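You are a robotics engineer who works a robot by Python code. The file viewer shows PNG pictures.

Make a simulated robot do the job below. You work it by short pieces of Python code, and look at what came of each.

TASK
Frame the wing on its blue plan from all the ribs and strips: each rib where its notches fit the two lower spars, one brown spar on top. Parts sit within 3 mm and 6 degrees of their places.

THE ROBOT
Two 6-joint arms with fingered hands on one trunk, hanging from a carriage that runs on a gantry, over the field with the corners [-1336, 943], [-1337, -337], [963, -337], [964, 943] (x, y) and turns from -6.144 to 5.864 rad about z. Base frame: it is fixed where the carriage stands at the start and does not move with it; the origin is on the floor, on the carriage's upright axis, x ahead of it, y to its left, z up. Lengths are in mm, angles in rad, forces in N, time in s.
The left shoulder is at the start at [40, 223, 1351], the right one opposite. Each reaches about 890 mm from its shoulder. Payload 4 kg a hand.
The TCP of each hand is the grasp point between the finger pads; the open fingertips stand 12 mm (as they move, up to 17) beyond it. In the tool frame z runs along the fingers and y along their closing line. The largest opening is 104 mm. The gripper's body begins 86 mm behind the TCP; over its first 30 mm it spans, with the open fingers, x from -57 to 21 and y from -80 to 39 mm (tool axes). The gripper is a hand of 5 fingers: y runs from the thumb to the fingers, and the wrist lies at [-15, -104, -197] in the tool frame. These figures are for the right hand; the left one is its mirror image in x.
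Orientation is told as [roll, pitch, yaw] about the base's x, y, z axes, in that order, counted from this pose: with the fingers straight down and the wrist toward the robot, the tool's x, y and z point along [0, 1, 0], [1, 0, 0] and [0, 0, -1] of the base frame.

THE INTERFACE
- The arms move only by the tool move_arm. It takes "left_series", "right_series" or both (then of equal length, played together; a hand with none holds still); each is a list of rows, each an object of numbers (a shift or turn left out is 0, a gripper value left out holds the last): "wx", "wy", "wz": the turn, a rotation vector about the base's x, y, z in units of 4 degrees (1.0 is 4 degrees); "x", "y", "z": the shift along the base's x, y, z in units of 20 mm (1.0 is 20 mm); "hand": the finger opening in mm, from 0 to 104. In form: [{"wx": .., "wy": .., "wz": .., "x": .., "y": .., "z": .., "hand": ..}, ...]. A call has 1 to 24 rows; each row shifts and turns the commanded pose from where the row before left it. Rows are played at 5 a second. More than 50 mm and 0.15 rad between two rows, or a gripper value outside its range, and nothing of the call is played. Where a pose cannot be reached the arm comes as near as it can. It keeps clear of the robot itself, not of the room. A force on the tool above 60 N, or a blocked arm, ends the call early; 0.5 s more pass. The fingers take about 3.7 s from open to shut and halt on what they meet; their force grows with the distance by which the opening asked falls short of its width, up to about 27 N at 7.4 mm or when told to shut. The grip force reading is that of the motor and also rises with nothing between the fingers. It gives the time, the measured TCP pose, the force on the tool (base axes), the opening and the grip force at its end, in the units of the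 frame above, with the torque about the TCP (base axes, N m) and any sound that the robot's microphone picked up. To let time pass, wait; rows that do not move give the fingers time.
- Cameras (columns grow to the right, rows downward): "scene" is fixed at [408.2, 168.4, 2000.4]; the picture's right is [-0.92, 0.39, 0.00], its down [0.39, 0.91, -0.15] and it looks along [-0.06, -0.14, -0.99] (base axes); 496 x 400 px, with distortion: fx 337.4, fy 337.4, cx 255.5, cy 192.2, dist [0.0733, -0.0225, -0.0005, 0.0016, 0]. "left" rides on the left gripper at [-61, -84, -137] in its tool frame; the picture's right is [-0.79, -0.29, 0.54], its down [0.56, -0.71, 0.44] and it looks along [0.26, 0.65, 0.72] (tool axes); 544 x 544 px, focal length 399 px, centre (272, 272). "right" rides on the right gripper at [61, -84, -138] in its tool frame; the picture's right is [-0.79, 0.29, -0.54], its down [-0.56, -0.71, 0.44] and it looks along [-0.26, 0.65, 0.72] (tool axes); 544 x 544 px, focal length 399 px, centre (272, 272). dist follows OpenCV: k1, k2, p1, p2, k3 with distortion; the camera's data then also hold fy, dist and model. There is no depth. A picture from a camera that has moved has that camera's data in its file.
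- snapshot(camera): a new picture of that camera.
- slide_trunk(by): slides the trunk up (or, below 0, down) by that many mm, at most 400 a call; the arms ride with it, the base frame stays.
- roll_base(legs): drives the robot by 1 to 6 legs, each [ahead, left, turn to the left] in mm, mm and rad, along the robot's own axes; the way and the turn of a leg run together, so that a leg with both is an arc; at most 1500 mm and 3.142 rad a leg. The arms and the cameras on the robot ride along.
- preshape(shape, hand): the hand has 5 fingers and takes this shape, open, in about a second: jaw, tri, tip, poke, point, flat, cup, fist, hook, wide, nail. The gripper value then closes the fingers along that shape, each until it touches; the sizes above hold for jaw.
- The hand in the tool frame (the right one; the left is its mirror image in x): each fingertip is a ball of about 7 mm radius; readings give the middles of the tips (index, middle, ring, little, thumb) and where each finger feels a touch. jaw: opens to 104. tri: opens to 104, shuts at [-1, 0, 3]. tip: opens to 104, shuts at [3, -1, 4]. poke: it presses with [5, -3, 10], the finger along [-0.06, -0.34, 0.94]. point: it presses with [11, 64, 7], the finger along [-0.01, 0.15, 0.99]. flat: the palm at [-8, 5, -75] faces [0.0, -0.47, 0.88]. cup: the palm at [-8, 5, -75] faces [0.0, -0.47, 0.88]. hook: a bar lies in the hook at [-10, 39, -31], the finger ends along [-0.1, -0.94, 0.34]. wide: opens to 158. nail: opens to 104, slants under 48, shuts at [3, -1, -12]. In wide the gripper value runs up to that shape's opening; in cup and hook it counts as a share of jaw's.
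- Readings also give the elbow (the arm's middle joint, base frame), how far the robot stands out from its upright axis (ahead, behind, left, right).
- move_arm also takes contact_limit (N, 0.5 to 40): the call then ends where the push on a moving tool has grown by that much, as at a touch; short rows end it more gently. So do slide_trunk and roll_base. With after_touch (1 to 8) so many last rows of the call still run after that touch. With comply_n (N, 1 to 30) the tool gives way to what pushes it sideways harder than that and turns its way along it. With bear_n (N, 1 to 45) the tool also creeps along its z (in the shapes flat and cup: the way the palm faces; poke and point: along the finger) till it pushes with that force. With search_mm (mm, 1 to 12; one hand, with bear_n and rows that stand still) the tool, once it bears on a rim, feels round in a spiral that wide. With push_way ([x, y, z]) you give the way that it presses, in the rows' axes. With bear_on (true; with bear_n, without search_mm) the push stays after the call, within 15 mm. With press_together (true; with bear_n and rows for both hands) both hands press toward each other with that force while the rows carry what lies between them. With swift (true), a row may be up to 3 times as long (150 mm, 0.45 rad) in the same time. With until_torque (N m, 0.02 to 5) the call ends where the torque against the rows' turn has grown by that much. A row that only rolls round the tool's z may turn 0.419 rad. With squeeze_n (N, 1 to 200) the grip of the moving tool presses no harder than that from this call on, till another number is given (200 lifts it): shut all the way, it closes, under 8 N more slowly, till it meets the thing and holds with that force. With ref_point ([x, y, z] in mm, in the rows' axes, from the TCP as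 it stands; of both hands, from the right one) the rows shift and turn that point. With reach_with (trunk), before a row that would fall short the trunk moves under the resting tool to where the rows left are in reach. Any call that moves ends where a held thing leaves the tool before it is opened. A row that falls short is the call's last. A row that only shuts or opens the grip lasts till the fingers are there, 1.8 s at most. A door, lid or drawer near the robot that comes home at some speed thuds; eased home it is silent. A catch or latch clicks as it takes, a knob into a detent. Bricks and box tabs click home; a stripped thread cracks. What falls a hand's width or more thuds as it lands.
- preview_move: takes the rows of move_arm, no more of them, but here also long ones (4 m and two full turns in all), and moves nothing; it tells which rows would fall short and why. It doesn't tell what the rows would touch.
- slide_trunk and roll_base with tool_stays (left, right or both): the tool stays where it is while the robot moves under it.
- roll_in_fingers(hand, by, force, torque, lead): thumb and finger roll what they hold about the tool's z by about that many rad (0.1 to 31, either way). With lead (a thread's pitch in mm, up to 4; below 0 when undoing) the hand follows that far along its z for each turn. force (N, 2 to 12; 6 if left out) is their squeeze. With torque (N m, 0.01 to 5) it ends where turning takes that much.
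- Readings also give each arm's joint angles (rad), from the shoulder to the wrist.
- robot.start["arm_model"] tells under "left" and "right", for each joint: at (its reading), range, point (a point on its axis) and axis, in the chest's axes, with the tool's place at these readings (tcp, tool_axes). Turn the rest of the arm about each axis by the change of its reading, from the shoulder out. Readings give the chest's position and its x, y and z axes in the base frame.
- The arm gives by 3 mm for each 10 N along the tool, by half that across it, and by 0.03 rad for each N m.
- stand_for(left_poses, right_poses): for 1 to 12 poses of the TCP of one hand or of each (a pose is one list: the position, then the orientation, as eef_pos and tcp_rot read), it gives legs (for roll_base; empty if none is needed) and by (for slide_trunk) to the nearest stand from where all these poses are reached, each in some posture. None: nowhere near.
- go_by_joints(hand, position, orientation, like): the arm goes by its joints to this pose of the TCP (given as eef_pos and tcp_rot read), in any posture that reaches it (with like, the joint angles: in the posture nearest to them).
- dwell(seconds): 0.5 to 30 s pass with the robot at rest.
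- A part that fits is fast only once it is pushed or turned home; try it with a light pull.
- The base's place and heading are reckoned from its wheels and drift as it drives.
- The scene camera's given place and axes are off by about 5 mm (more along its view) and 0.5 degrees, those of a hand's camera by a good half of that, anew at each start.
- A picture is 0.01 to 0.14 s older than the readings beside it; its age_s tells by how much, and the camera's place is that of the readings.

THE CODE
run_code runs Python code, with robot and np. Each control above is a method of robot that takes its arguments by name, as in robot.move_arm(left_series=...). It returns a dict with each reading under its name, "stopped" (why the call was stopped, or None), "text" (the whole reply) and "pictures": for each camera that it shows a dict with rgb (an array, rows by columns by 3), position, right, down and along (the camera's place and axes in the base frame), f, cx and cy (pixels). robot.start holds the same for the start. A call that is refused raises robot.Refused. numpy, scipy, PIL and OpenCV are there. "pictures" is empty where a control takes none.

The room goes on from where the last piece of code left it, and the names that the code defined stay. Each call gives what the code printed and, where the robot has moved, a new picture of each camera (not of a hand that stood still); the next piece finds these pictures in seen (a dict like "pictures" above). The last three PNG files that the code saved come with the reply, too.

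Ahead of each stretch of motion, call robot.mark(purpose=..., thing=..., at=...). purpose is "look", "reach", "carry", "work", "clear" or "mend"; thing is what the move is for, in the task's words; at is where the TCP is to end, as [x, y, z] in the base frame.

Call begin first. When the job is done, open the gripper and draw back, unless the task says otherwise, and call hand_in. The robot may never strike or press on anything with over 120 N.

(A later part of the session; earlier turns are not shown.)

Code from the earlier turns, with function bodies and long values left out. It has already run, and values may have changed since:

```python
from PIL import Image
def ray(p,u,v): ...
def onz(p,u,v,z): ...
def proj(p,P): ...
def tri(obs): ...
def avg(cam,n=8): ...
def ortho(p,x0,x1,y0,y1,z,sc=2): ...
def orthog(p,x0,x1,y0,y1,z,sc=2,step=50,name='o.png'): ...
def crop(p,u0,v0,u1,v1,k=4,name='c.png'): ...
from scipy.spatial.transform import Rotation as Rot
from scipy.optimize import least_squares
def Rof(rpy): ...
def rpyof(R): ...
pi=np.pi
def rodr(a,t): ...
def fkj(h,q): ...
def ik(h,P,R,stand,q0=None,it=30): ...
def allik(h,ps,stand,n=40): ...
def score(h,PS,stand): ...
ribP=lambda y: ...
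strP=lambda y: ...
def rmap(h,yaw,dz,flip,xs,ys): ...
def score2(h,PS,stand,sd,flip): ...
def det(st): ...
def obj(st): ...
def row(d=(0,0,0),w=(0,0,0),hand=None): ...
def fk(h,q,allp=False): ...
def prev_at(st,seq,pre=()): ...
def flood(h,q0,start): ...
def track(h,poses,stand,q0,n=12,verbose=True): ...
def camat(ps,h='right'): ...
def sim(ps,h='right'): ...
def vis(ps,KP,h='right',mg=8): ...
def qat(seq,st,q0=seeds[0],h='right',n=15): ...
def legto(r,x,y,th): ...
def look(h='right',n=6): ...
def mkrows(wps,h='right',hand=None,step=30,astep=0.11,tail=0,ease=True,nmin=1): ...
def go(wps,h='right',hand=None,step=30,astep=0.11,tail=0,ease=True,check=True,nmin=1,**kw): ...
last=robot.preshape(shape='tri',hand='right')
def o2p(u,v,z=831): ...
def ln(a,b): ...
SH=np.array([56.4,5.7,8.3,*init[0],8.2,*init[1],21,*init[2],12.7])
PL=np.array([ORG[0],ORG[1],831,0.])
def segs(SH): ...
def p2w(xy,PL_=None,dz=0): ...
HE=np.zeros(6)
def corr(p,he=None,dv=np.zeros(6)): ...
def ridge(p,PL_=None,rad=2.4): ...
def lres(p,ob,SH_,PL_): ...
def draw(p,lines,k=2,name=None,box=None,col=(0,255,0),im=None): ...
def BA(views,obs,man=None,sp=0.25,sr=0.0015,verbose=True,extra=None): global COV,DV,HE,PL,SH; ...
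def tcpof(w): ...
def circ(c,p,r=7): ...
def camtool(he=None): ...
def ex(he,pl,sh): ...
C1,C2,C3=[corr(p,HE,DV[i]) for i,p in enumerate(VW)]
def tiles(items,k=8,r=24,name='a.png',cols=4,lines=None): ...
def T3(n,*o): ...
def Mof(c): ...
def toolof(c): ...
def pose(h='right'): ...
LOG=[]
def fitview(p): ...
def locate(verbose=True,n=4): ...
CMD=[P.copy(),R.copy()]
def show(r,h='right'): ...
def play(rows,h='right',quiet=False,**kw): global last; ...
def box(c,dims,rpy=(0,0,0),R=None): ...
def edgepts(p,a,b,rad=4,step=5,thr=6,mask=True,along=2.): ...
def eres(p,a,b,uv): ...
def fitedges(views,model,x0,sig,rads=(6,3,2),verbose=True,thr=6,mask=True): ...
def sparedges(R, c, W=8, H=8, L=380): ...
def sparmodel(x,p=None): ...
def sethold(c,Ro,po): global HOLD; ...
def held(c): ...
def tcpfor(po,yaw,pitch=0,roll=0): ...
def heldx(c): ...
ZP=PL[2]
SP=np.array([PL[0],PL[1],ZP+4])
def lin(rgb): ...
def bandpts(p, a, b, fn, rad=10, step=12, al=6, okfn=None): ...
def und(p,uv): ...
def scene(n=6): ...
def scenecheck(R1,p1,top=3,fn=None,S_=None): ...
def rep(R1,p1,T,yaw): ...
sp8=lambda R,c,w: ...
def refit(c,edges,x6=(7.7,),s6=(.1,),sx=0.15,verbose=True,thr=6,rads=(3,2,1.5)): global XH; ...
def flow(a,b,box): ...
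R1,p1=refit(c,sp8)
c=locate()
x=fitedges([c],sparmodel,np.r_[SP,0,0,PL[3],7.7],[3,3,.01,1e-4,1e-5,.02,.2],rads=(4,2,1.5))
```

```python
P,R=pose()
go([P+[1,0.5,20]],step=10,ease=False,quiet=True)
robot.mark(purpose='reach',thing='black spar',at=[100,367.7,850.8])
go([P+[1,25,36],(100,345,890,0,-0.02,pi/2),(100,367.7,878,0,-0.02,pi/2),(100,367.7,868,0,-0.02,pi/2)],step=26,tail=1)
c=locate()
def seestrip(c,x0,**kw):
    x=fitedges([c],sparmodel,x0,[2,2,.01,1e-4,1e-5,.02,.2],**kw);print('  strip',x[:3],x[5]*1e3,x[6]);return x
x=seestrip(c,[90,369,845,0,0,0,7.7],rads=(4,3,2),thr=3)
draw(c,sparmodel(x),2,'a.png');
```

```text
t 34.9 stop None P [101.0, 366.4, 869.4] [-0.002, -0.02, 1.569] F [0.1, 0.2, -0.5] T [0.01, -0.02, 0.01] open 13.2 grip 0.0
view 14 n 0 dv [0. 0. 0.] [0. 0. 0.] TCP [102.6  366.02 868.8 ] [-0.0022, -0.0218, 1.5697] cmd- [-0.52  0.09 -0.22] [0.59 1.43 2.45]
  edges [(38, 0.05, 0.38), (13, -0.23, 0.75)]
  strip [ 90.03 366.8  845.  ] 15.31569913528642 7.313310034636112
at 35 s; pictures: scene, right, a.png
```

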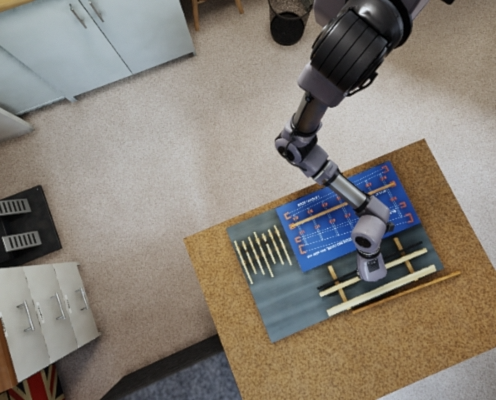

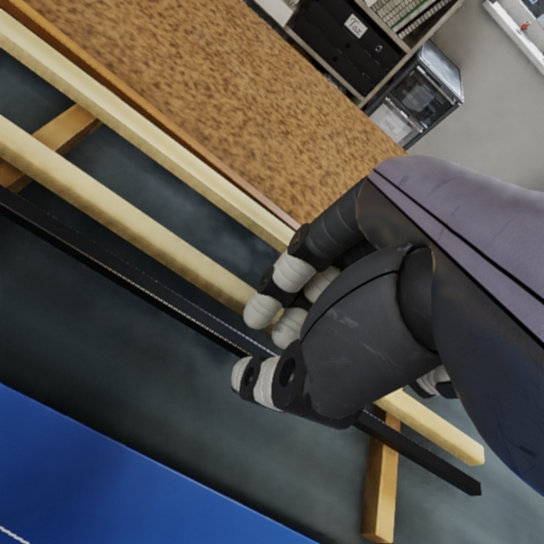

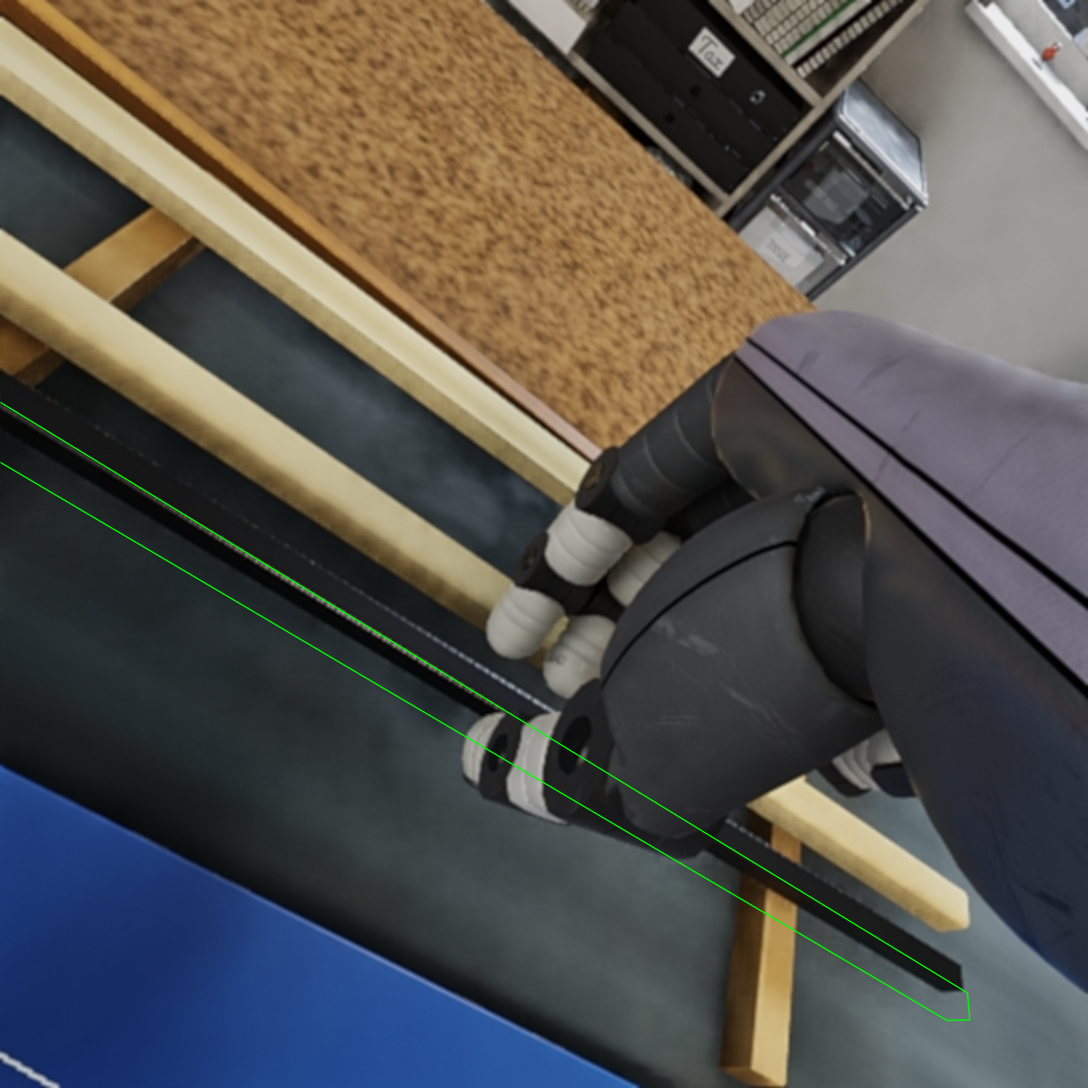

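```python
x=seestrip(c,[90,372.5,845,0,0,0.01,7.7],rads=(4,3,2),thr=3)
xl=seestrip(c,[90,397.5,847,0,0,0,11.3],rads=(4,3,2))
print('earlier');seestrip(LOG[1],[90,369,845,0,0,0.0,7.7],rads=(3,2,2),thr=3);seestrip(LOG[1],xl,rads=(3,2));seestrip(LOG[2],x,rads=(3,2,2),thr=3);seestrip(LOG[2],xl,rads=(3,2))
def bright(c,g=0.6):
    q=dict(c);q['rgb']=(255*(c['rgb']/255.)**g).astype(np.uint8);return q
draw(bright(c),sparmodel(x)+sparmodel(xl),2,'a.png');print(last['right_fingertips'])
crop(bright(LOG[2]),200,200,400,440,5,'b.png');
```

```text
edges [(38, 0.03, 0.67), (38, -0.01, 0.08), (3, -0.02, 0.1), (3, -0.07, 0.0)]
  strip [ 87.79 373.5  845.  ] 17.176692555922287 7.19822296710823
  edges [(35, 0.01, 0.05), (37, 0.01, 0.09), (3, -0.02, 0.04)]
  strip [ 88.19 396.92 847.  ] -0.7128474090233129 10.913196170107984
earlier
  edges [(39, 0.1, 0.62), (40, -0.01, 0.19), (3, 0.04, 0.06), (3, -0.09, 0.06)]
  strip [ 87.78 368.32 845.  ] -0.16739190655572414 7.259442478757036
  edges [(30, -0.02, 0.08), (37, 0.02, 0.12)]
  strip [ 88.19 397.26 847.  ] -0.20896700338623528 10.892354821678513
  edges [(20, -0.06, 0.42), (31, 0.02, 0.1)]
  strip [ 87.79 373.59 845.  ] 18.812358675603207 7.402035740610787
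  edges [(30, -0.0, 0.08), (28, 0.04, 0.15)]
  strip [ 88.19 397.39 847.  ] 1.0471090482245502 10.857038235852938
[[7.7, 15.3, 4.1], [-9.9, 13.1, 3.5], [-26.4, -6.7, -55.6], [-41.6, -10.0, -61.6], [0.7, -14.7, 3.2]]
at 35 s; pictures: a.png, b.png
```

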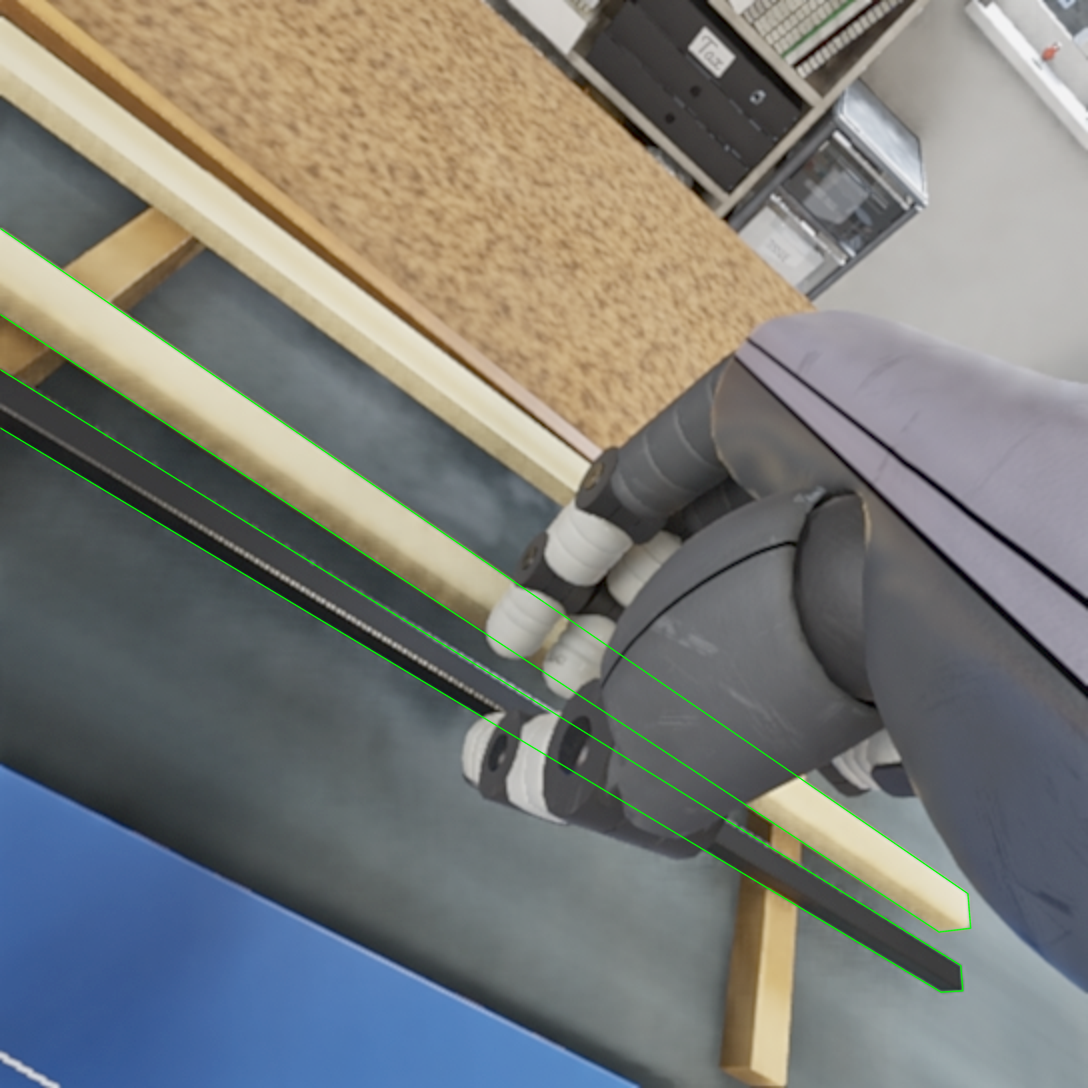

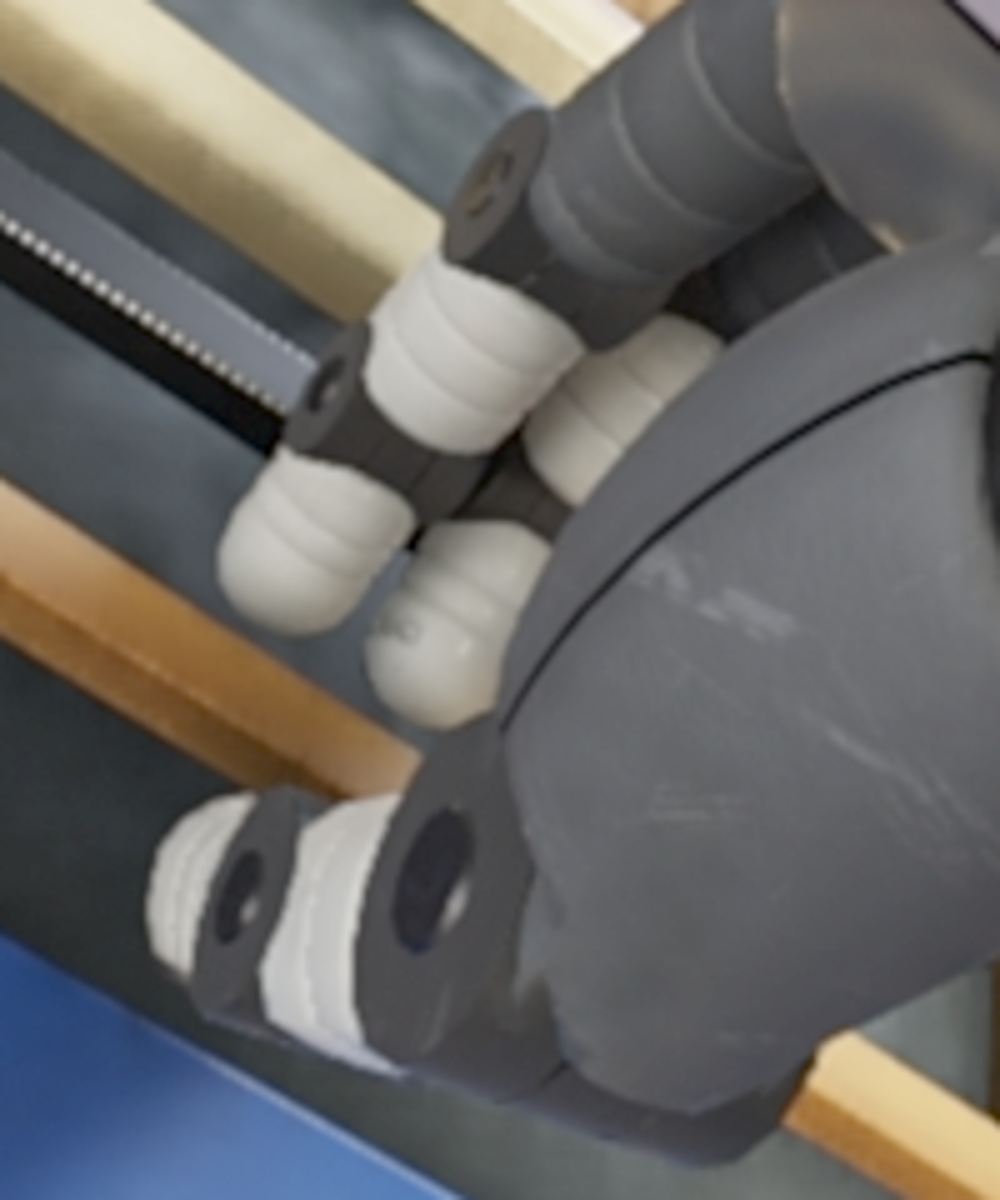

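```python
T3('rail1 a',(C2,133.3,139.6),(C3,30.8,197.6),(C1,288.3,113.4));T3('rail1 b',(C2,141,152),(C3,48.7,210.6),(C1,287.8,123.3))
print(onz(C1,268,340,841),onz(C1,267.3,354,841),onz(C3,426.8,493,ZP),onz(C2,61,50,ZP))
def railm(x,p=None):
    xa,xb,w,y0,z,yb=x;E=[]
    for xc in(xa,xb):
        for ya,yb_ in((y0+1,335),(352,363),(383,390),(415,446)):
            E.append(np.array([(xc+(w/2 if xc>0 else -w/2),ya,z),(xc+(w/2 if xc>0 else -w/2),yb_,z)]))
            if yb_ in(335,446):E.append(np.array([(xc-(w/2 if xc>0 else -w/2),ya,z),(xc-(w/2 if xc>0 else -w/2),yb_,z)]))
        E.append(np.array([(xc-w/2,y0,z),(xc+w/2,y0,z)]))
    E.append(p2w([(-200,yb),(205,yb)]))
    return E
XR=fitedges([C1,C2,C3],railm,[-27,206,12,322,841,151.5],[3,3,1,3,.3,3],rads=(4,3,2));print(XR)
def stripL(x,p=None):return sparedges(rodr([0,0,1],x[3]),x[:3],x[4],x[4],x[5])
for y,w in((340.5,7.7),(368.6,7.3),(397.3,11)):
    print(fitedges([C2,C3],stripL,[90,y,841+w/2+.2,0,w,380],[2,2,.01,.01,.3,3],rads=(3,2),thr=3))
```

```text
rail1 a [-34.75 326.95 841.81] [0.16 0.23 0.37]
rail1 b [-23.33 327.44 840.74] [0.16 0.19 0.23]
[204.36 326.74 841.  ] [216.98 327.24 841.  ] [300.49 311.46 842.83] [-126.26  312.85  842.83]
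  edges [(3, -0.05, 0.26), (3, 0.17, 0.08), (3, -0.12, 0.12), (3, 0.07, 0.03), (6, -0.06, 0.08), (6, 0.25, 0.13), (49, -0.47, 0.38)]
  edges [(3, 0.04, 0.12), (3, -0.07, 0.11), (3, 0.02, 0.03), (3, 0.03, 0.02), (6, -0.02, 0.07), (6, 0.17, 0.05), (1, -1.82, 0.0), (60, 0.04, 0.2)]
  edges [(3, -0.04, 0.19), (3, -0.4, 0.02), (3, 0.12, 0.03), (3, -0.11, 0.02), (6, 0.01, 0.1), (6, -0.04, 0.06), (3, 0.13, 0.14), (43, 0.14, 0.08)]
[-29.17 206.    12.23 321.03 840.67 152.95]
  edges [(45, -0.12, 0.16), (45, 0.11, 0.2), (3, 0.57, 0.03), (3, -0.43, 0.6), (3, 0.02, 0.04)]
  edges [(39, 0.05, 0.13), (39, -0.01, 0.32), (3, -0.09, 0.08), (2, -0.19, 0.04)]
[ 89.69 340.52 845.05   0.     7.89 378.68]
  edges [(41, 0.06, 0.29), (42, -0.06, 0.08), (3, 0.36, 0.05), (3, -0.14, 0.08), (3, 0.0, 0.03)]
  edges [(33, -0.08, 0.55), (39, 0.06, 0.07), (3, -0.12, 0.11), (3, -0.16, 0.03)]
[ 89.78 368.5  844.85   0.     7.23 378.65]
  edges [(39, -0.13, 0.08), (40, 0.1, 0.07), (3, 0.01, 0.03), (3, 0.07, 0.13), (3, 0.03, 0.03)]
  edges [(40, 0.1, 0.07), (40, -0.06, 0.1), (3, -0.0, 0.01)]
[ 89.87 397.67 846.7    0.    11.1  379.15]
at 35 s; pictures: none, as the robot has not moved
```

```python
XR=fitedges([C1,C2,C3],railm,[-29.2,210.7,12,327,841,152.9],[1,1,1,1,.3,1],rads=(2,2),mask=False,verbose=False);print(XR)
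def tem(x,p=None):
    y,yaw,zt,xe=x;R=rodr([0,0,1],yaw)
    return [np.array(e)@R.T+[90,y,0] for e in([(-188,0,841),(188,0,841)],)]
XT=fitedges([C2,C3],tem,[449,0,850,-100],[1,.01,1,1],rads=(3,2));print(XT)
STATIC=dict(rail=railm(XR),LE=stripL([89.87,397.67,846.7,0.0,11.1,379.15]),TE=tem(XT))
XLE=fitedges([C2,C3],stripL,[90,397.6,846.7,0,11,380],[2,2,.01,.01,.3,3],rads=(3,2),verbose=False);STATIC['LE']=stripL(XLE);print(XLE[3])
def fitview(p,use=None):
    dv=np.zeros(6);E=[e for k in STATIC for e in STATIC[k]]
    for it in range(3):
        c=corr(p,HE,dv);ob=ridge(c).reshape(-1,3)
        eo=[edgepts(c,a,b,(4,2.5,2)[it]) for a,b in E] if len(ob)<100 else []
        def f(x):
            q=corr(p,HE,x);e=np.concatenate([lres(q,ob,SH,PL)/0.2]+[eres(q,a,b,u)/0.3 for (a,b),u in zip(E,eo)])
            return np.r_[x[:3]/0.9,x[3:]/0.0015,np.sign(e)*np.sqrt(2*np.log1p(e*e/2))]
        dv=least_squares(f,dv,x_scale=[1,1,1,.002,.002,.002]).x
    c=corr(p,HE,dv);c['ob']=ob;c['dv']=dv;c['eo']=[(len(u),round(float(np.median(eres(c,a,b,u))),2)) for (a,b),u in zip(E,eo) if len(u)];return c
for i in (1,2):
    q=fitview(LOG[i]);print(q['dv'][:3],q['dv'][3:]*1e3,toolof(q)[0],q['eo']);seestrip(q,[90,340.5,845,0,0,0,7.7],rads=(3,2))
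c=locate();print(c['eo'])
x=seestrip(c,[89,373.5,845,0,0,0.017,7.3],rads=(3,2),thr=3)
draw(bright(c),sparmodel(x)+[e for k in STATIC for e in STATIC[k]],2,'a.png');
```

```text
[-29.15 210.46  12.25 327.09 840.72 153.03]
  edges [(34, -0.08, 0.1)]
  edges [(42, 0.1, 0.09)]
[ 448.55   -0.    850.   -100.  ]
0.00013338473412902144
[ 1.11  0.3  -1.59] [-0.69 -1.01 -0.93] [ 88.6  340.02 871.67] [(3, -0.12), (3, 0.15), (6, 0.11), (6, -0.29), (3, 0.11), (3, 0.09), (3, -0.01), (3, -0.24), (3, -0.64), (46, 0.14), (30, 0.08), (37, -0.32), (37, 0.07)]
  edges [(42, -0.06, 0.15), (43, 0.04, 0.13), (3, 0.17, 0.05), (3, -0.29, 0.11)]
  strip [ 89.32 340.64 845.  ] -0.13908149304766307 7.7765247988566575
[-0.61 -0.79 -1.21] [-0.67 -1.31 -1.44] [100.56 340.27 850.41] [(3, 0.11), (6, -0.01), (6, -0.35), (3, 0.07), (3, 0.13), (3, -0.05), (3, -0.79), (41, 0.22), (30, 0.04), (28, -0.53), (36, 0.05)]
  edges [(40, -0.03, 0.13), (39, 0.03, 0.14), (3, 0.13, 0.01), (3, -0.21, 0.06)]
  strip [ 89.48 340.65 845.  ] 0.5621491195571258 7.717597641474315
view 15 n 0 dv [ 0.01 -1.49 -0.97] [-3.33 -1.2  -1.67] TCP [101.7  365.89 869.89] [-0.0034, -0.0181, 1.5696] cmd- [ 0.38  0.22 -1.31] [4.32 2.61 2.57]
[(6, 0.46), (6, -0.21), (3, -0.21), (3, 0.16), (3, -0.35), (3, -0.04), (1, -0.98), (27, 0.08), (34, 0.12), (39, -0.15), (3, -0.01), (34, -0.03)]
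  edges [(38, -0.04, 0.67), (39, 0.0, 0.07), (3, 0.01, 0.11), (3, -0.08, 0.02)]
  strip [ 88.76 373.94 845.  ] 17.72654390877683 7.2168791308714235
at 35 s; pictures: a.png
```

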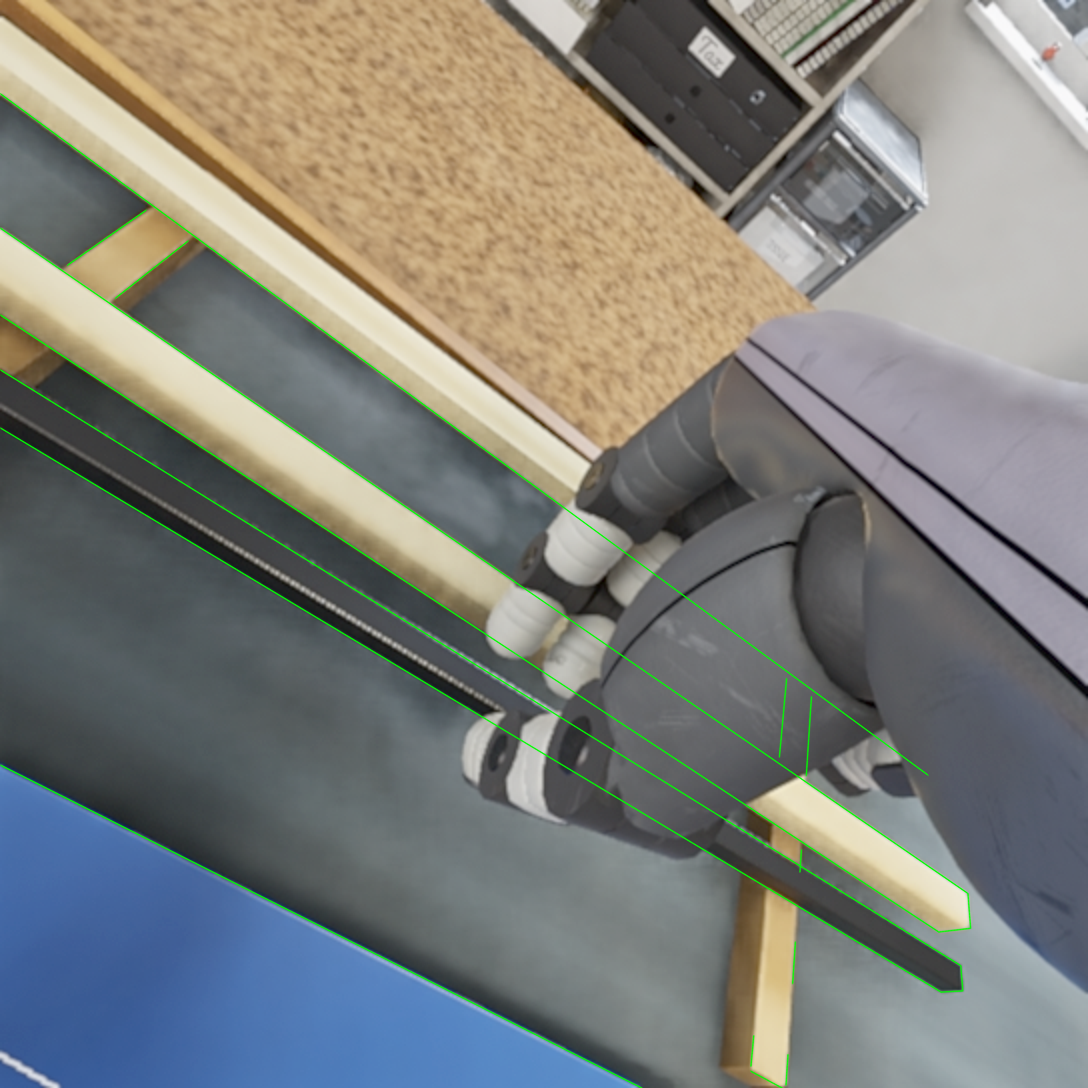

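```python
STATIC.pop('LE')
def sparedges(R,c,W=8,H=8,L=378.8):
    h=L/2;w=W/2;t=H/2
    E=[((-h,w,t),(h,w,t)),((-h,-w,-t),(h,-w,-t)),((h,-w,t),(h,w,t)),((h,-w,-t),(h,-w,t)),((-h,-w,t),(-h,w,t))]
    return [np.array(e)@R.T+c for e in E]
o=(0,-0.02,pi/2+0.008)
go([(100,369.8,863,*o),(100,369.6,858.6,*o),(100,364,853,*o),(100,363,850.9,*o)],step=3.5,ease=False,tail=1,contact_limit=5)
c=locate()
draw(bright(c),sparmodel([89.5,366,845,0,0,0,7.3])+stripL(XLE),2,'a.png');
```

```text
t 36.8 stop stopped in row 7 (right hand): the force on the tool changed by as much as was asked; the commanded pose now lies on the row's line, as far along as the tool got P [98.2, 369.8, 855.9] [0.006, -0.03, 1.579] F [-0.6, -0.2, 0.8] T [0.0, -0.02, 0.03] open 13.1 grip 0.0
    ["stopped in row 7 (right hand): the force on the tool changed by as much as was asked; the commanded pose now lies on the row's line, as far along as the tool got"]
view 16 n 0 dv [ 0.21 -0.17 -1.66] [-1.37 -1.83 -0.46] TCP [ 98.44 369.04 856.53] [0.0031, -0.0277, 1.5774] cmd- [ 1.94 -5.83 -6.94] [-3.37 -0.55  3.92]
at 37 s; pictures: scene, right, a.png
```

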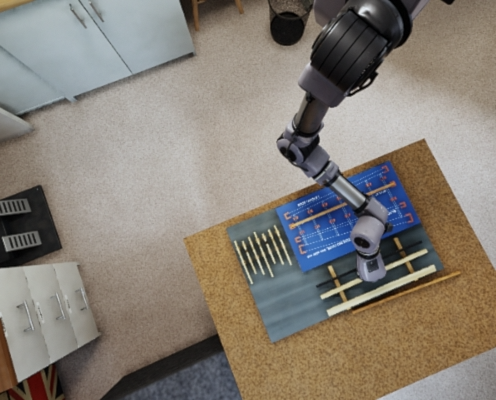

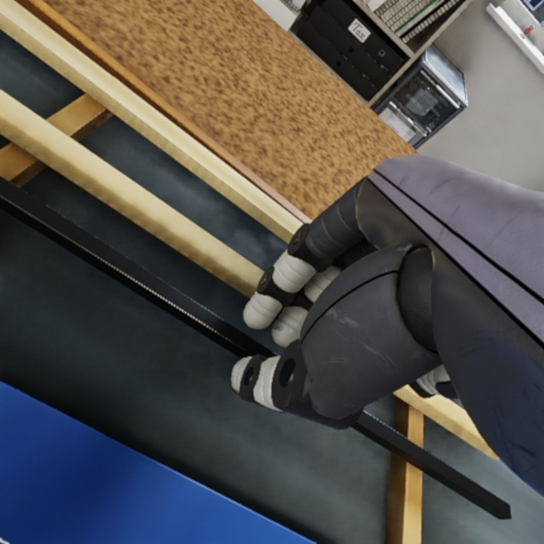

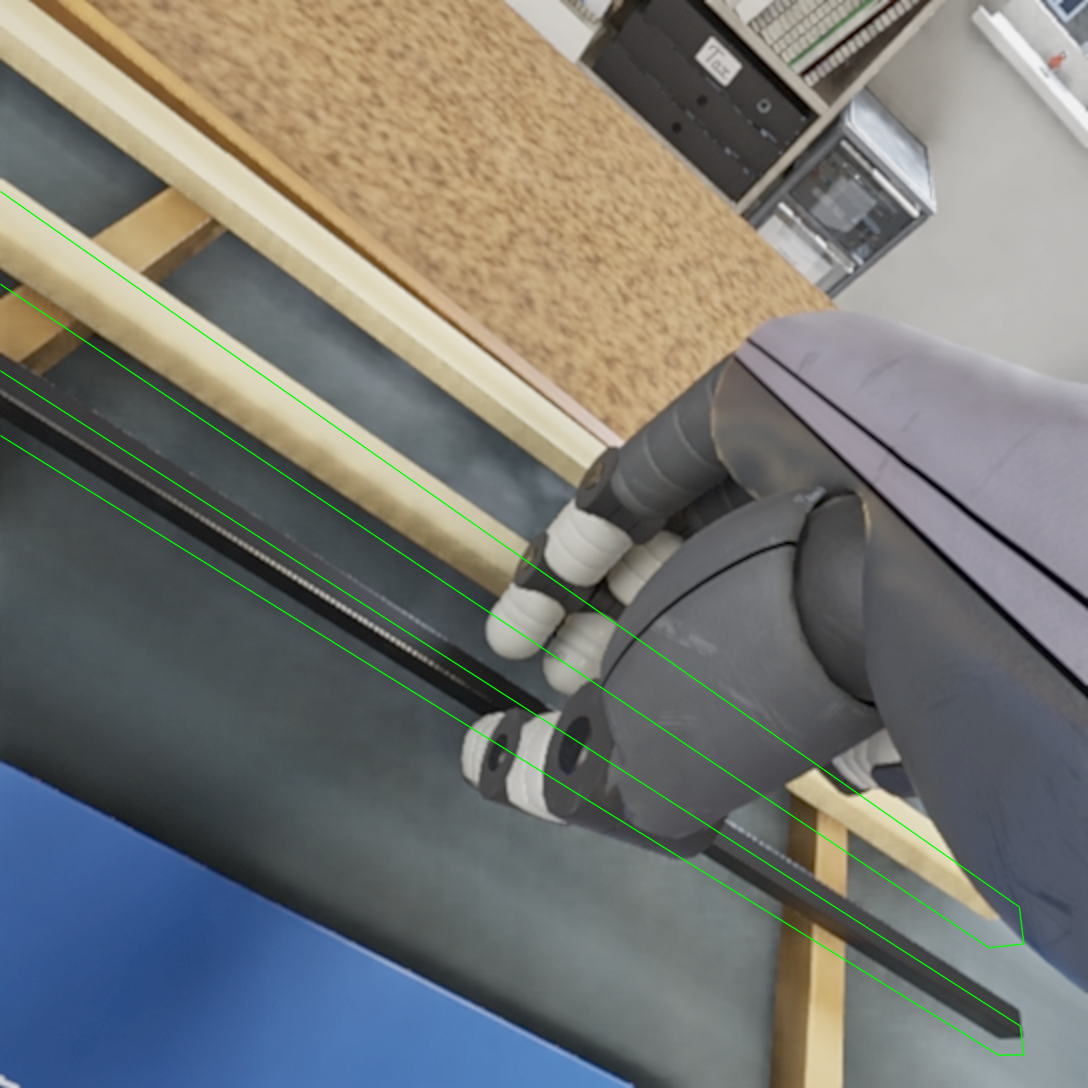

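```python
def resync(c):CMD[0]=c['P'].copy();CMD[1]=c['R'].copy()
resync(c)
x=seestrip(c,[89.5,370.3,845,0,0,0.008,7.3],rads=(4,3,2),thr=3)
xl=seestrip(c,[90,403,847,0,0,0.02,11],rads=(5,3,2))
yb=x[1]+10*x[5]
assert 366<yb<375
go([(98.5,yb-2.3,854,*o),(98.5,yb-2.8,850.9,*o)],step=2.2,ease=False,tail=1,contact_limit=6)
c=locate();x=seestrip(c,x,rads=(4,3,2),thr=3)
draw(bright(c),sparmodel(x)+sparmodel(xl),2,'a.png');
```

```text
edges [(41, -0.05, 0.52), (41, 0.0, 0.09), (3, -0.11, 0.05), (3, 0.15, 0.04)]
  strip [ 90.16 369.77 845.  ] 3.3697700078125328 7.24322868329695
  edges [(26, -0.01, 0.09), (35, 0.02, 0.13)]
  strip [ 90.   402.94 847.  ] 16.177933594303553 10.901194408949484
t 37.9 stop None P [97.5, 367.8, 853.1] [-0.001, -0.025, 1.58] F [0.7, -0.8, 4.2] T [0.15, -0.05, -0.03] open 13.8 grip 0.0
    ['right_touch: [-, [-9.8, 29.3, 1.5], -, -, -]']
view 17 n 0 dv [-0.55 -0.92  0.3 ] [-2.72 -0.59 -0.46] TCP [ 98.84 367.9  854.1 ] [-0.0018, -0.0233, 1.5781] cmd- [-0.34 -0.9  -3.2 ] [-3.33  1.81  0.76]
  edges [(41, -0.02, 0.49), (40, 0.01, 0.06), (3, -0.01, 0.06), (3, 0.01, 0.03)]
  strip [ 89.86 369.76 845.  ] 3.4896674234062823 7.250181576030784
at 38 s; pictures: scene, a.png
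```

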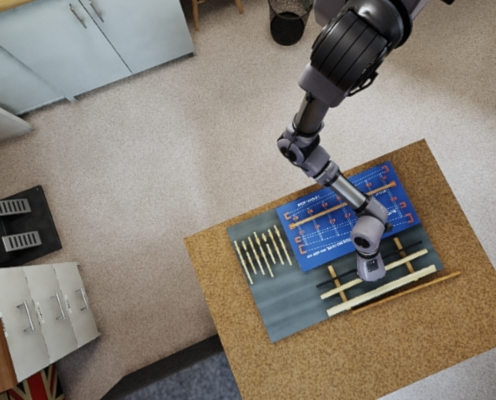

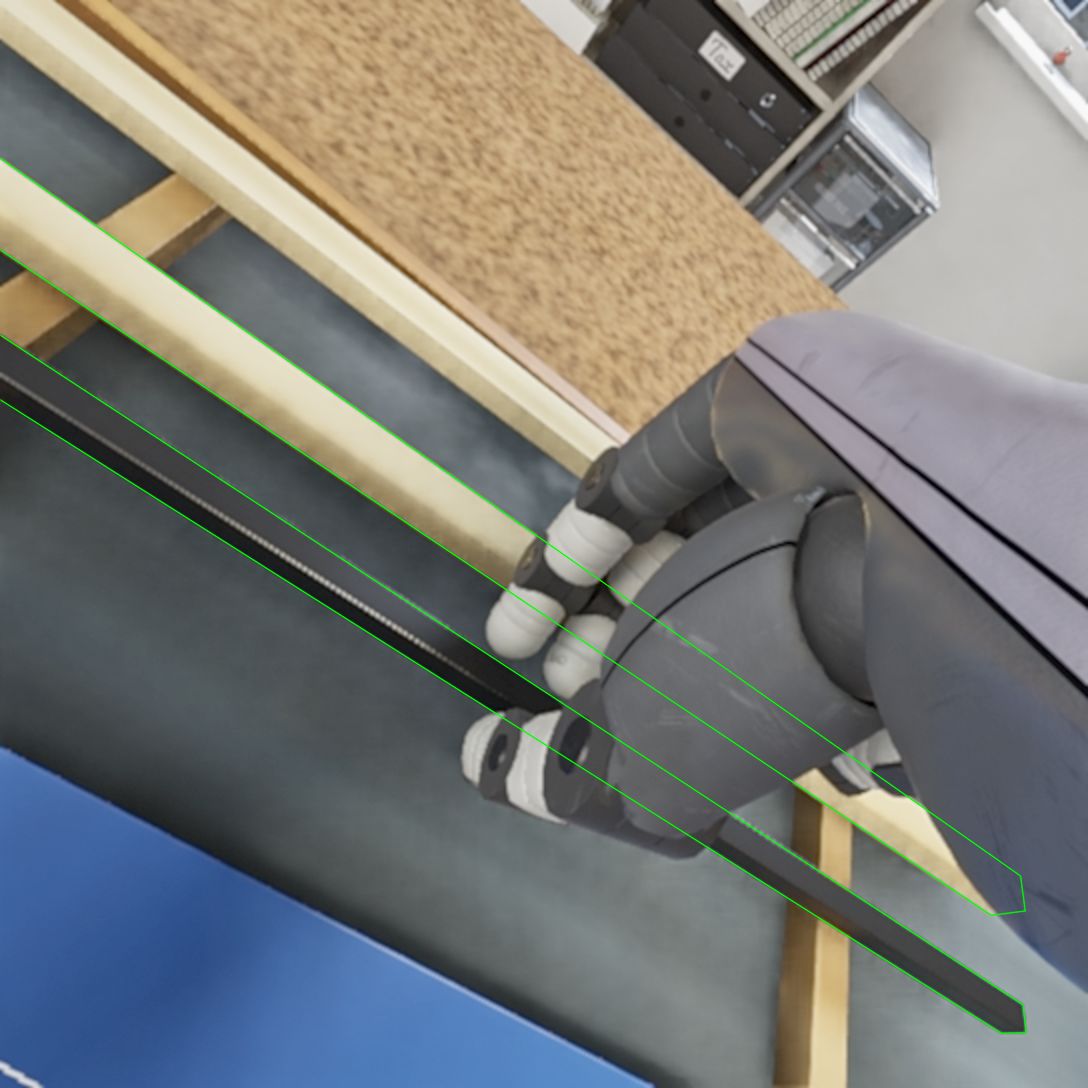

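```python
play([row((0,-2,0.3)),row((0,-2.3,0)),row(),row()])
c=locate()
assert c['P'][2]<852.2
play([row(hand=0)],squeeze_n=14);print(last['right_fingertips'])
c=locate();x=seestrip(c,[90,c['P'][1]+0.4,845,0,0,0,7.3],rads=(5,3,2),thr=3)
draw(bright(c),sparmodel(x),2,'a.png');
```

```text
t 39.0 stop None P [97.3, 364.0, 853.0] [-0.001, -0.025, 1.579] F [1.7, -1.3, 4.7] T [0.14, -0.04, -0.05] open 12.9 grip 0.0
    ['left_mean force: [0.04, 0.07, -0.2]', 'right_mean force: [0.68, -1.09, 4.0]', 'right_touch: [-, [-10.1, 30.7, 1.0], -, -, -]']
view 18 n 2 dv [-0.33  0.29 -0.69] [-4.56 -1.06 -0.91] TCP [ 98.7  362.86 853.71] [-0.0015, -0.0207, 1.5771] cmd- [-0.2  -0.16 -2.51] [-0.74  1.49  1.73]
Traceback (most recent call last):
  File "code48", line 4, in <module>
    assert c['P'][2]<852.2
           ^^^^^^^^^^^^^^^
AssertionError
at 39 s; pictures: scene, right
```

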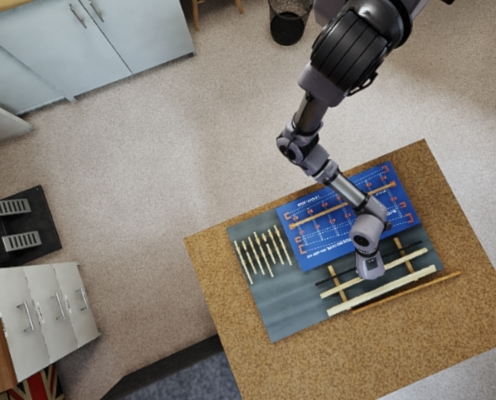

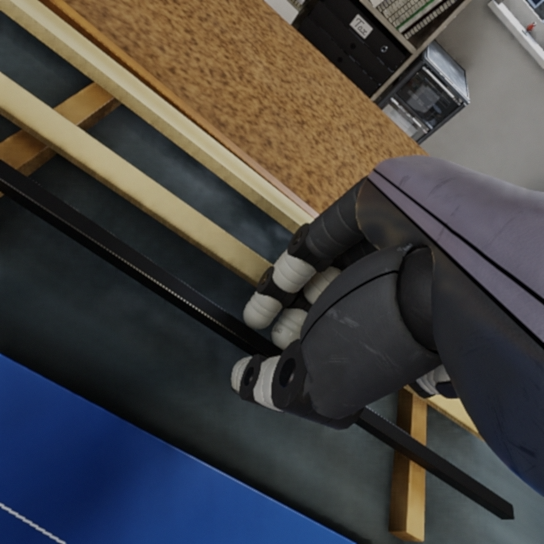

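```python
x=seestrip(c,[90,367,845,0,0,0,7.3],rads=(5,3,2),thr=3)
Image.fromarray(np.hstack([draw(bright(q,.8),sparmodel(xl),4,None,(0,40,200,260)) for q in (LOG[17],c)])).save('a.png')
tiles([(LOG[15],470,450),(LOG[1],468,425),(C2,398,420),(C3,24,72)],k=10,r=19,name='b.png')
```

```text
edges [(41, -0.03, 0.42), (42, -0.01, 0.06), (3, -0.05, 0.07), (3, 0.05, 0.01)]
  strip [ 89.92 365.9  845.  ] -11.523932280382082 7.245544729717111
at 39 s; pictures: a.png, b.png
```

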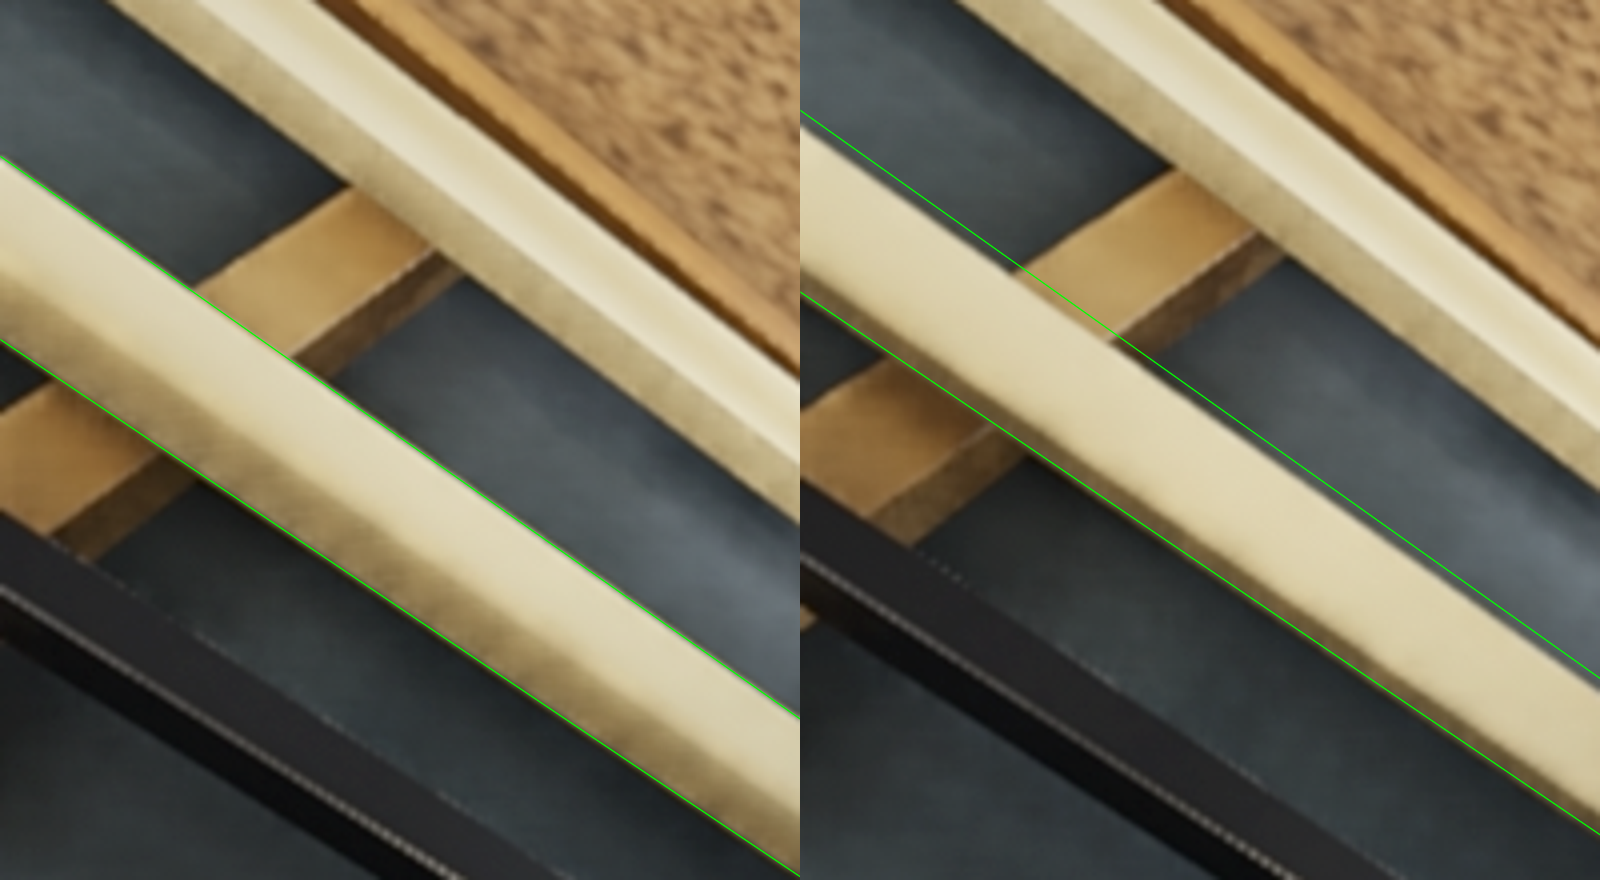

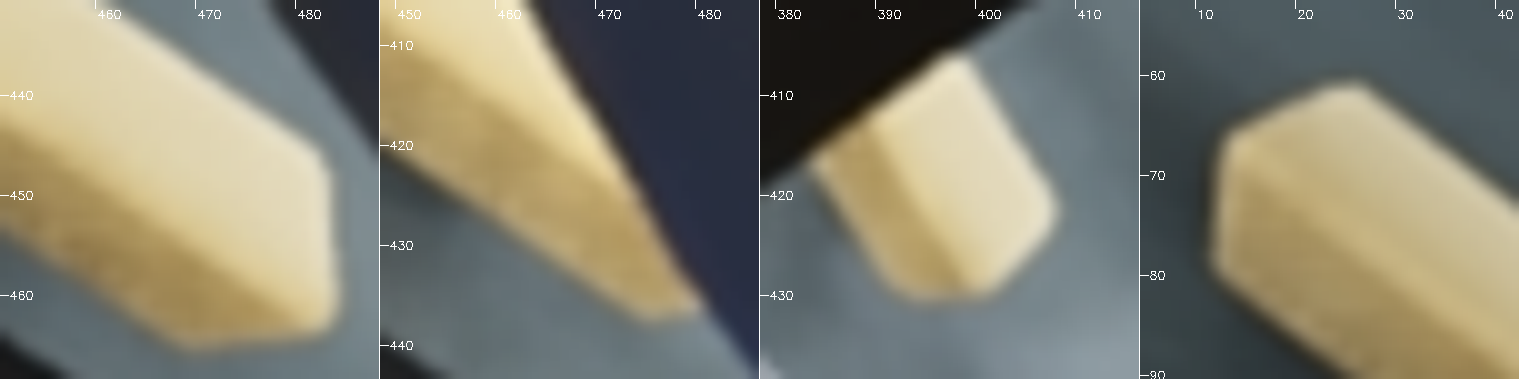

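```python
play([row((0,0,3)),row((0,0,2.5)),row(),row((0,-1.5,-1)),row((0,-1.5,-2.5)),row((0,0,-2.4)),row(),row()])
c=locate()
assert c['P'][2]<852.2 and not last.get('right_touch',[None]*5)[4]
play([row(hand=0)],squeeze_n=14);print(last['right_fingertips'])
c=locate();x=seestrip(c,[90,c['P'][1]+0.4,845,0,0,0,7.3],rads=(5,3,2),thr=3)
draw(bright(c),sparmodel(x)+sparmodel(xl),2,'a.png');
```

```text
t 40.7 stop None P [99.2, 361.0, 850.8] [0.002, -0.019, 1.58] F [0.8, -0.1, -0.1] T [-0.04, -0.02, 0.01] open 13.0 grip 0.0
    ['left_mean force: [-0.16, -0.06, 0.21]', 'right_mean force: [0.22, 0.43, 0.03]']
view 19 n 5 dv [-0.71 -0.16 -1.02] [-3.42 -1.32  0.31] TCP [ 98.91 359.96 851.79] [0.0005, -0.0145, 1.578] cmd- [-0.41 -0.26 -0.99] [ 5.49 -0.44  0.75]
t 42.0 stop None P [99.3, 361.0, 850.8] [0.003, -0.018, 1.579] F [0.1, -0.4, -0.4] T [0.0, -0.01, 0.02] open 2.5 grip 14.1
    ['left_mean force: [-0.15, 0.03, -0.25]', 'right_mean force: [0.03, 0.07, 0.17]', 'right_touch: [[6.1, 4.0, 4.1], [-9.8, 3.0, 4.3], -, -, [-0.5, -4.0, 3.7]]']
[[5.9, 8.1, 4.4], [-10.0, 8.3, 4.4], [-26.0, -6.9, -60.1], [-41.8, -10.3, -65.8], [-0.6, -8.8, 3.7]]
view 20 n 4 dv [-0.72 -0.11 -0.98] [-3.25 -1.35  0.27] TCP [ 99.06 359.95 851.75] [0.0003, -0.0145, 1.5781] cmd- [-0.56 -0.25 -0.95] [ 5.5  -0.29  0.71]
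  edges [(26, 0.05, 0.71), (37, -0.07, 1.19), (1, -0.04, 0.0)]
  strip [ 89.01 361.98 845.  ] -23.278530425105313 7.183495474257701
at 42 s; pictures: scene, right, a.png
```

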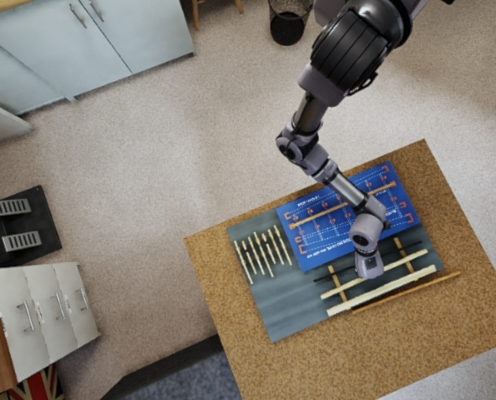

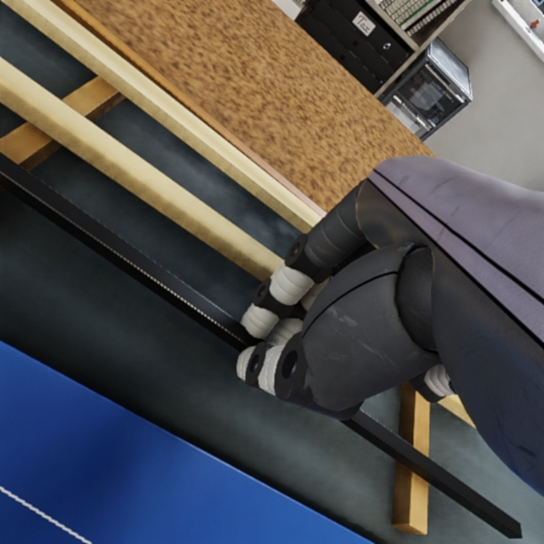

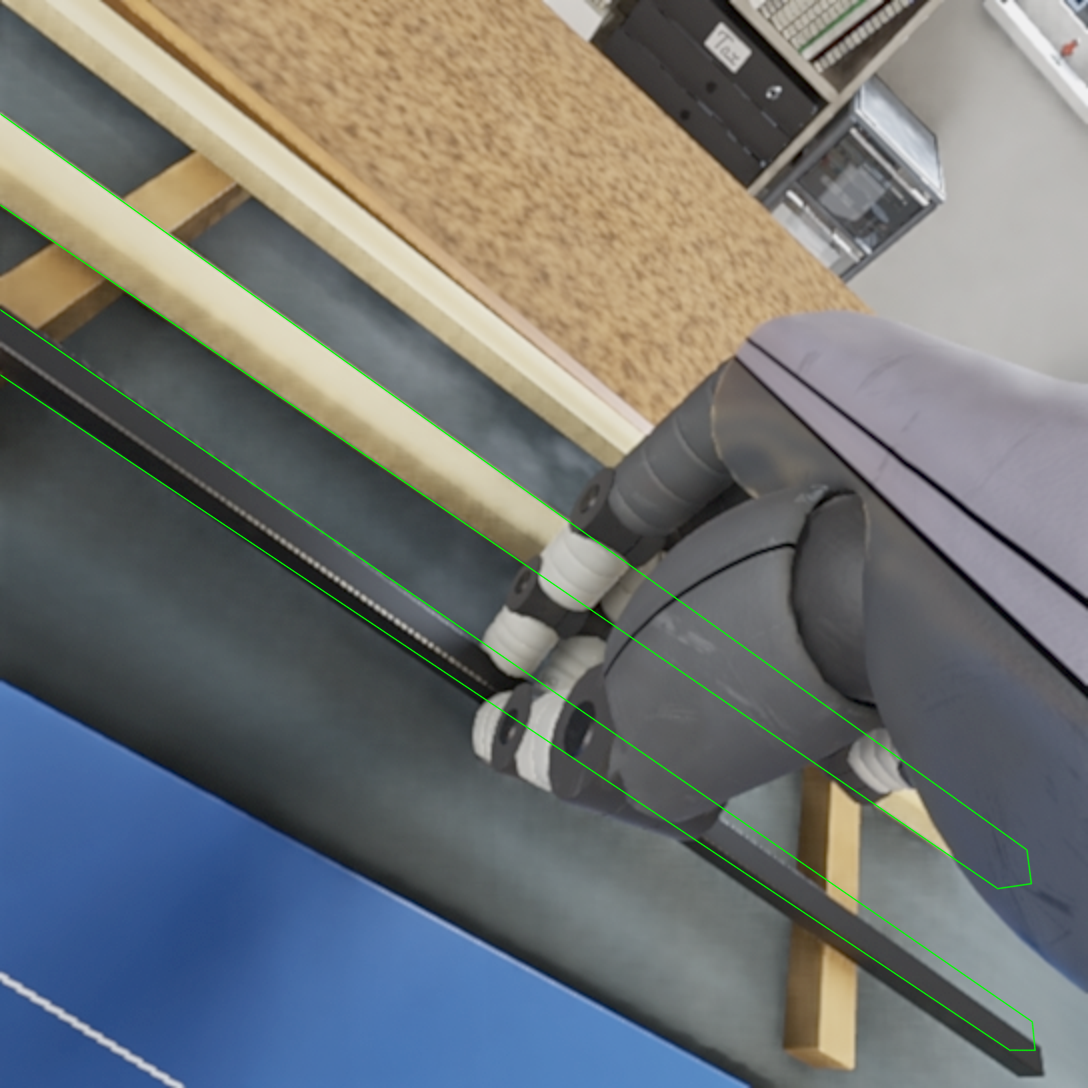

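```python
x=seestrip(c,[90,361,845,0,0,-0.045,7.3],rads=(4,3,2),thr=3)
sethold(c,Rot.from_euler('xyz',x[3:6]).as_matrix(),x[:3]);HOLD0=HOLD;XH=np.zeros(6);print(HOLD[1])
BL=p2w([0,SH[3]],dz=4)[0];YB=PL[3]+np.arctan(SH[4])
robot.mark(purpose='carry',thing='black spar',at=tcpfor(BL+[0,0,3],YB)[:3].tolist())
P,R=pose();go([P+[0,0,24]],step=8,ease=False)
c=locate();R1,p1=refit(c,sp8,x6=(7.25,),thr=3,rads=(5,3,2));rep(R1,p1,BL,0)
draw(bright(c),sp8(R1,p1,7.3),2,'a.png');
```

```text
edges [(42, 0.02, 0.54), (42, 0.01, 0.08), (3, 0.06, 0.08), (3, 0.04, 0.06)]
  strip [ 91.86 360.31 845.  ] -43.496706153787954 7.37503069097193
[7.19 0.31 6.75]
t 43.1 stop None P [98.3, 358.1, 877.7] [0.0, -0.018, 1.578] F [0.5, -0.5, -0.1] T [0.0, -0.02, 0.01] open 2.1 grip 14.1
    ['right_touch: [[6.5, 4.3, 4.1], [-9.8, 3.1, 4.3], -, -, [0.2, -5.1, 2.8]]']
view 21 n 5 dv [-0.01 -0.04 -1.01] [-3.58 -0.63 -0.98] TCP [ 98.55 358.78 876.17] [-0.0003, -0.0146, 1.5778] cmd- [-0.05  0.92 -1.37] [5.39 0.29 0.99]
  edges [(42, -0.06, 0.5), (42, 0.02, 0.06), (3, 0.05, 0.11), (3, -0.01, 0.05)]
  in-hand shift [-0.   -0.02 -0.01] [  9.13 -26.77  -3.41] [7.33]
  off [  4.73 136.37  22.38] rpy [ -7.67 -27.81 -40.64]
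at 43 s; pictures: scene, right, a.png
```

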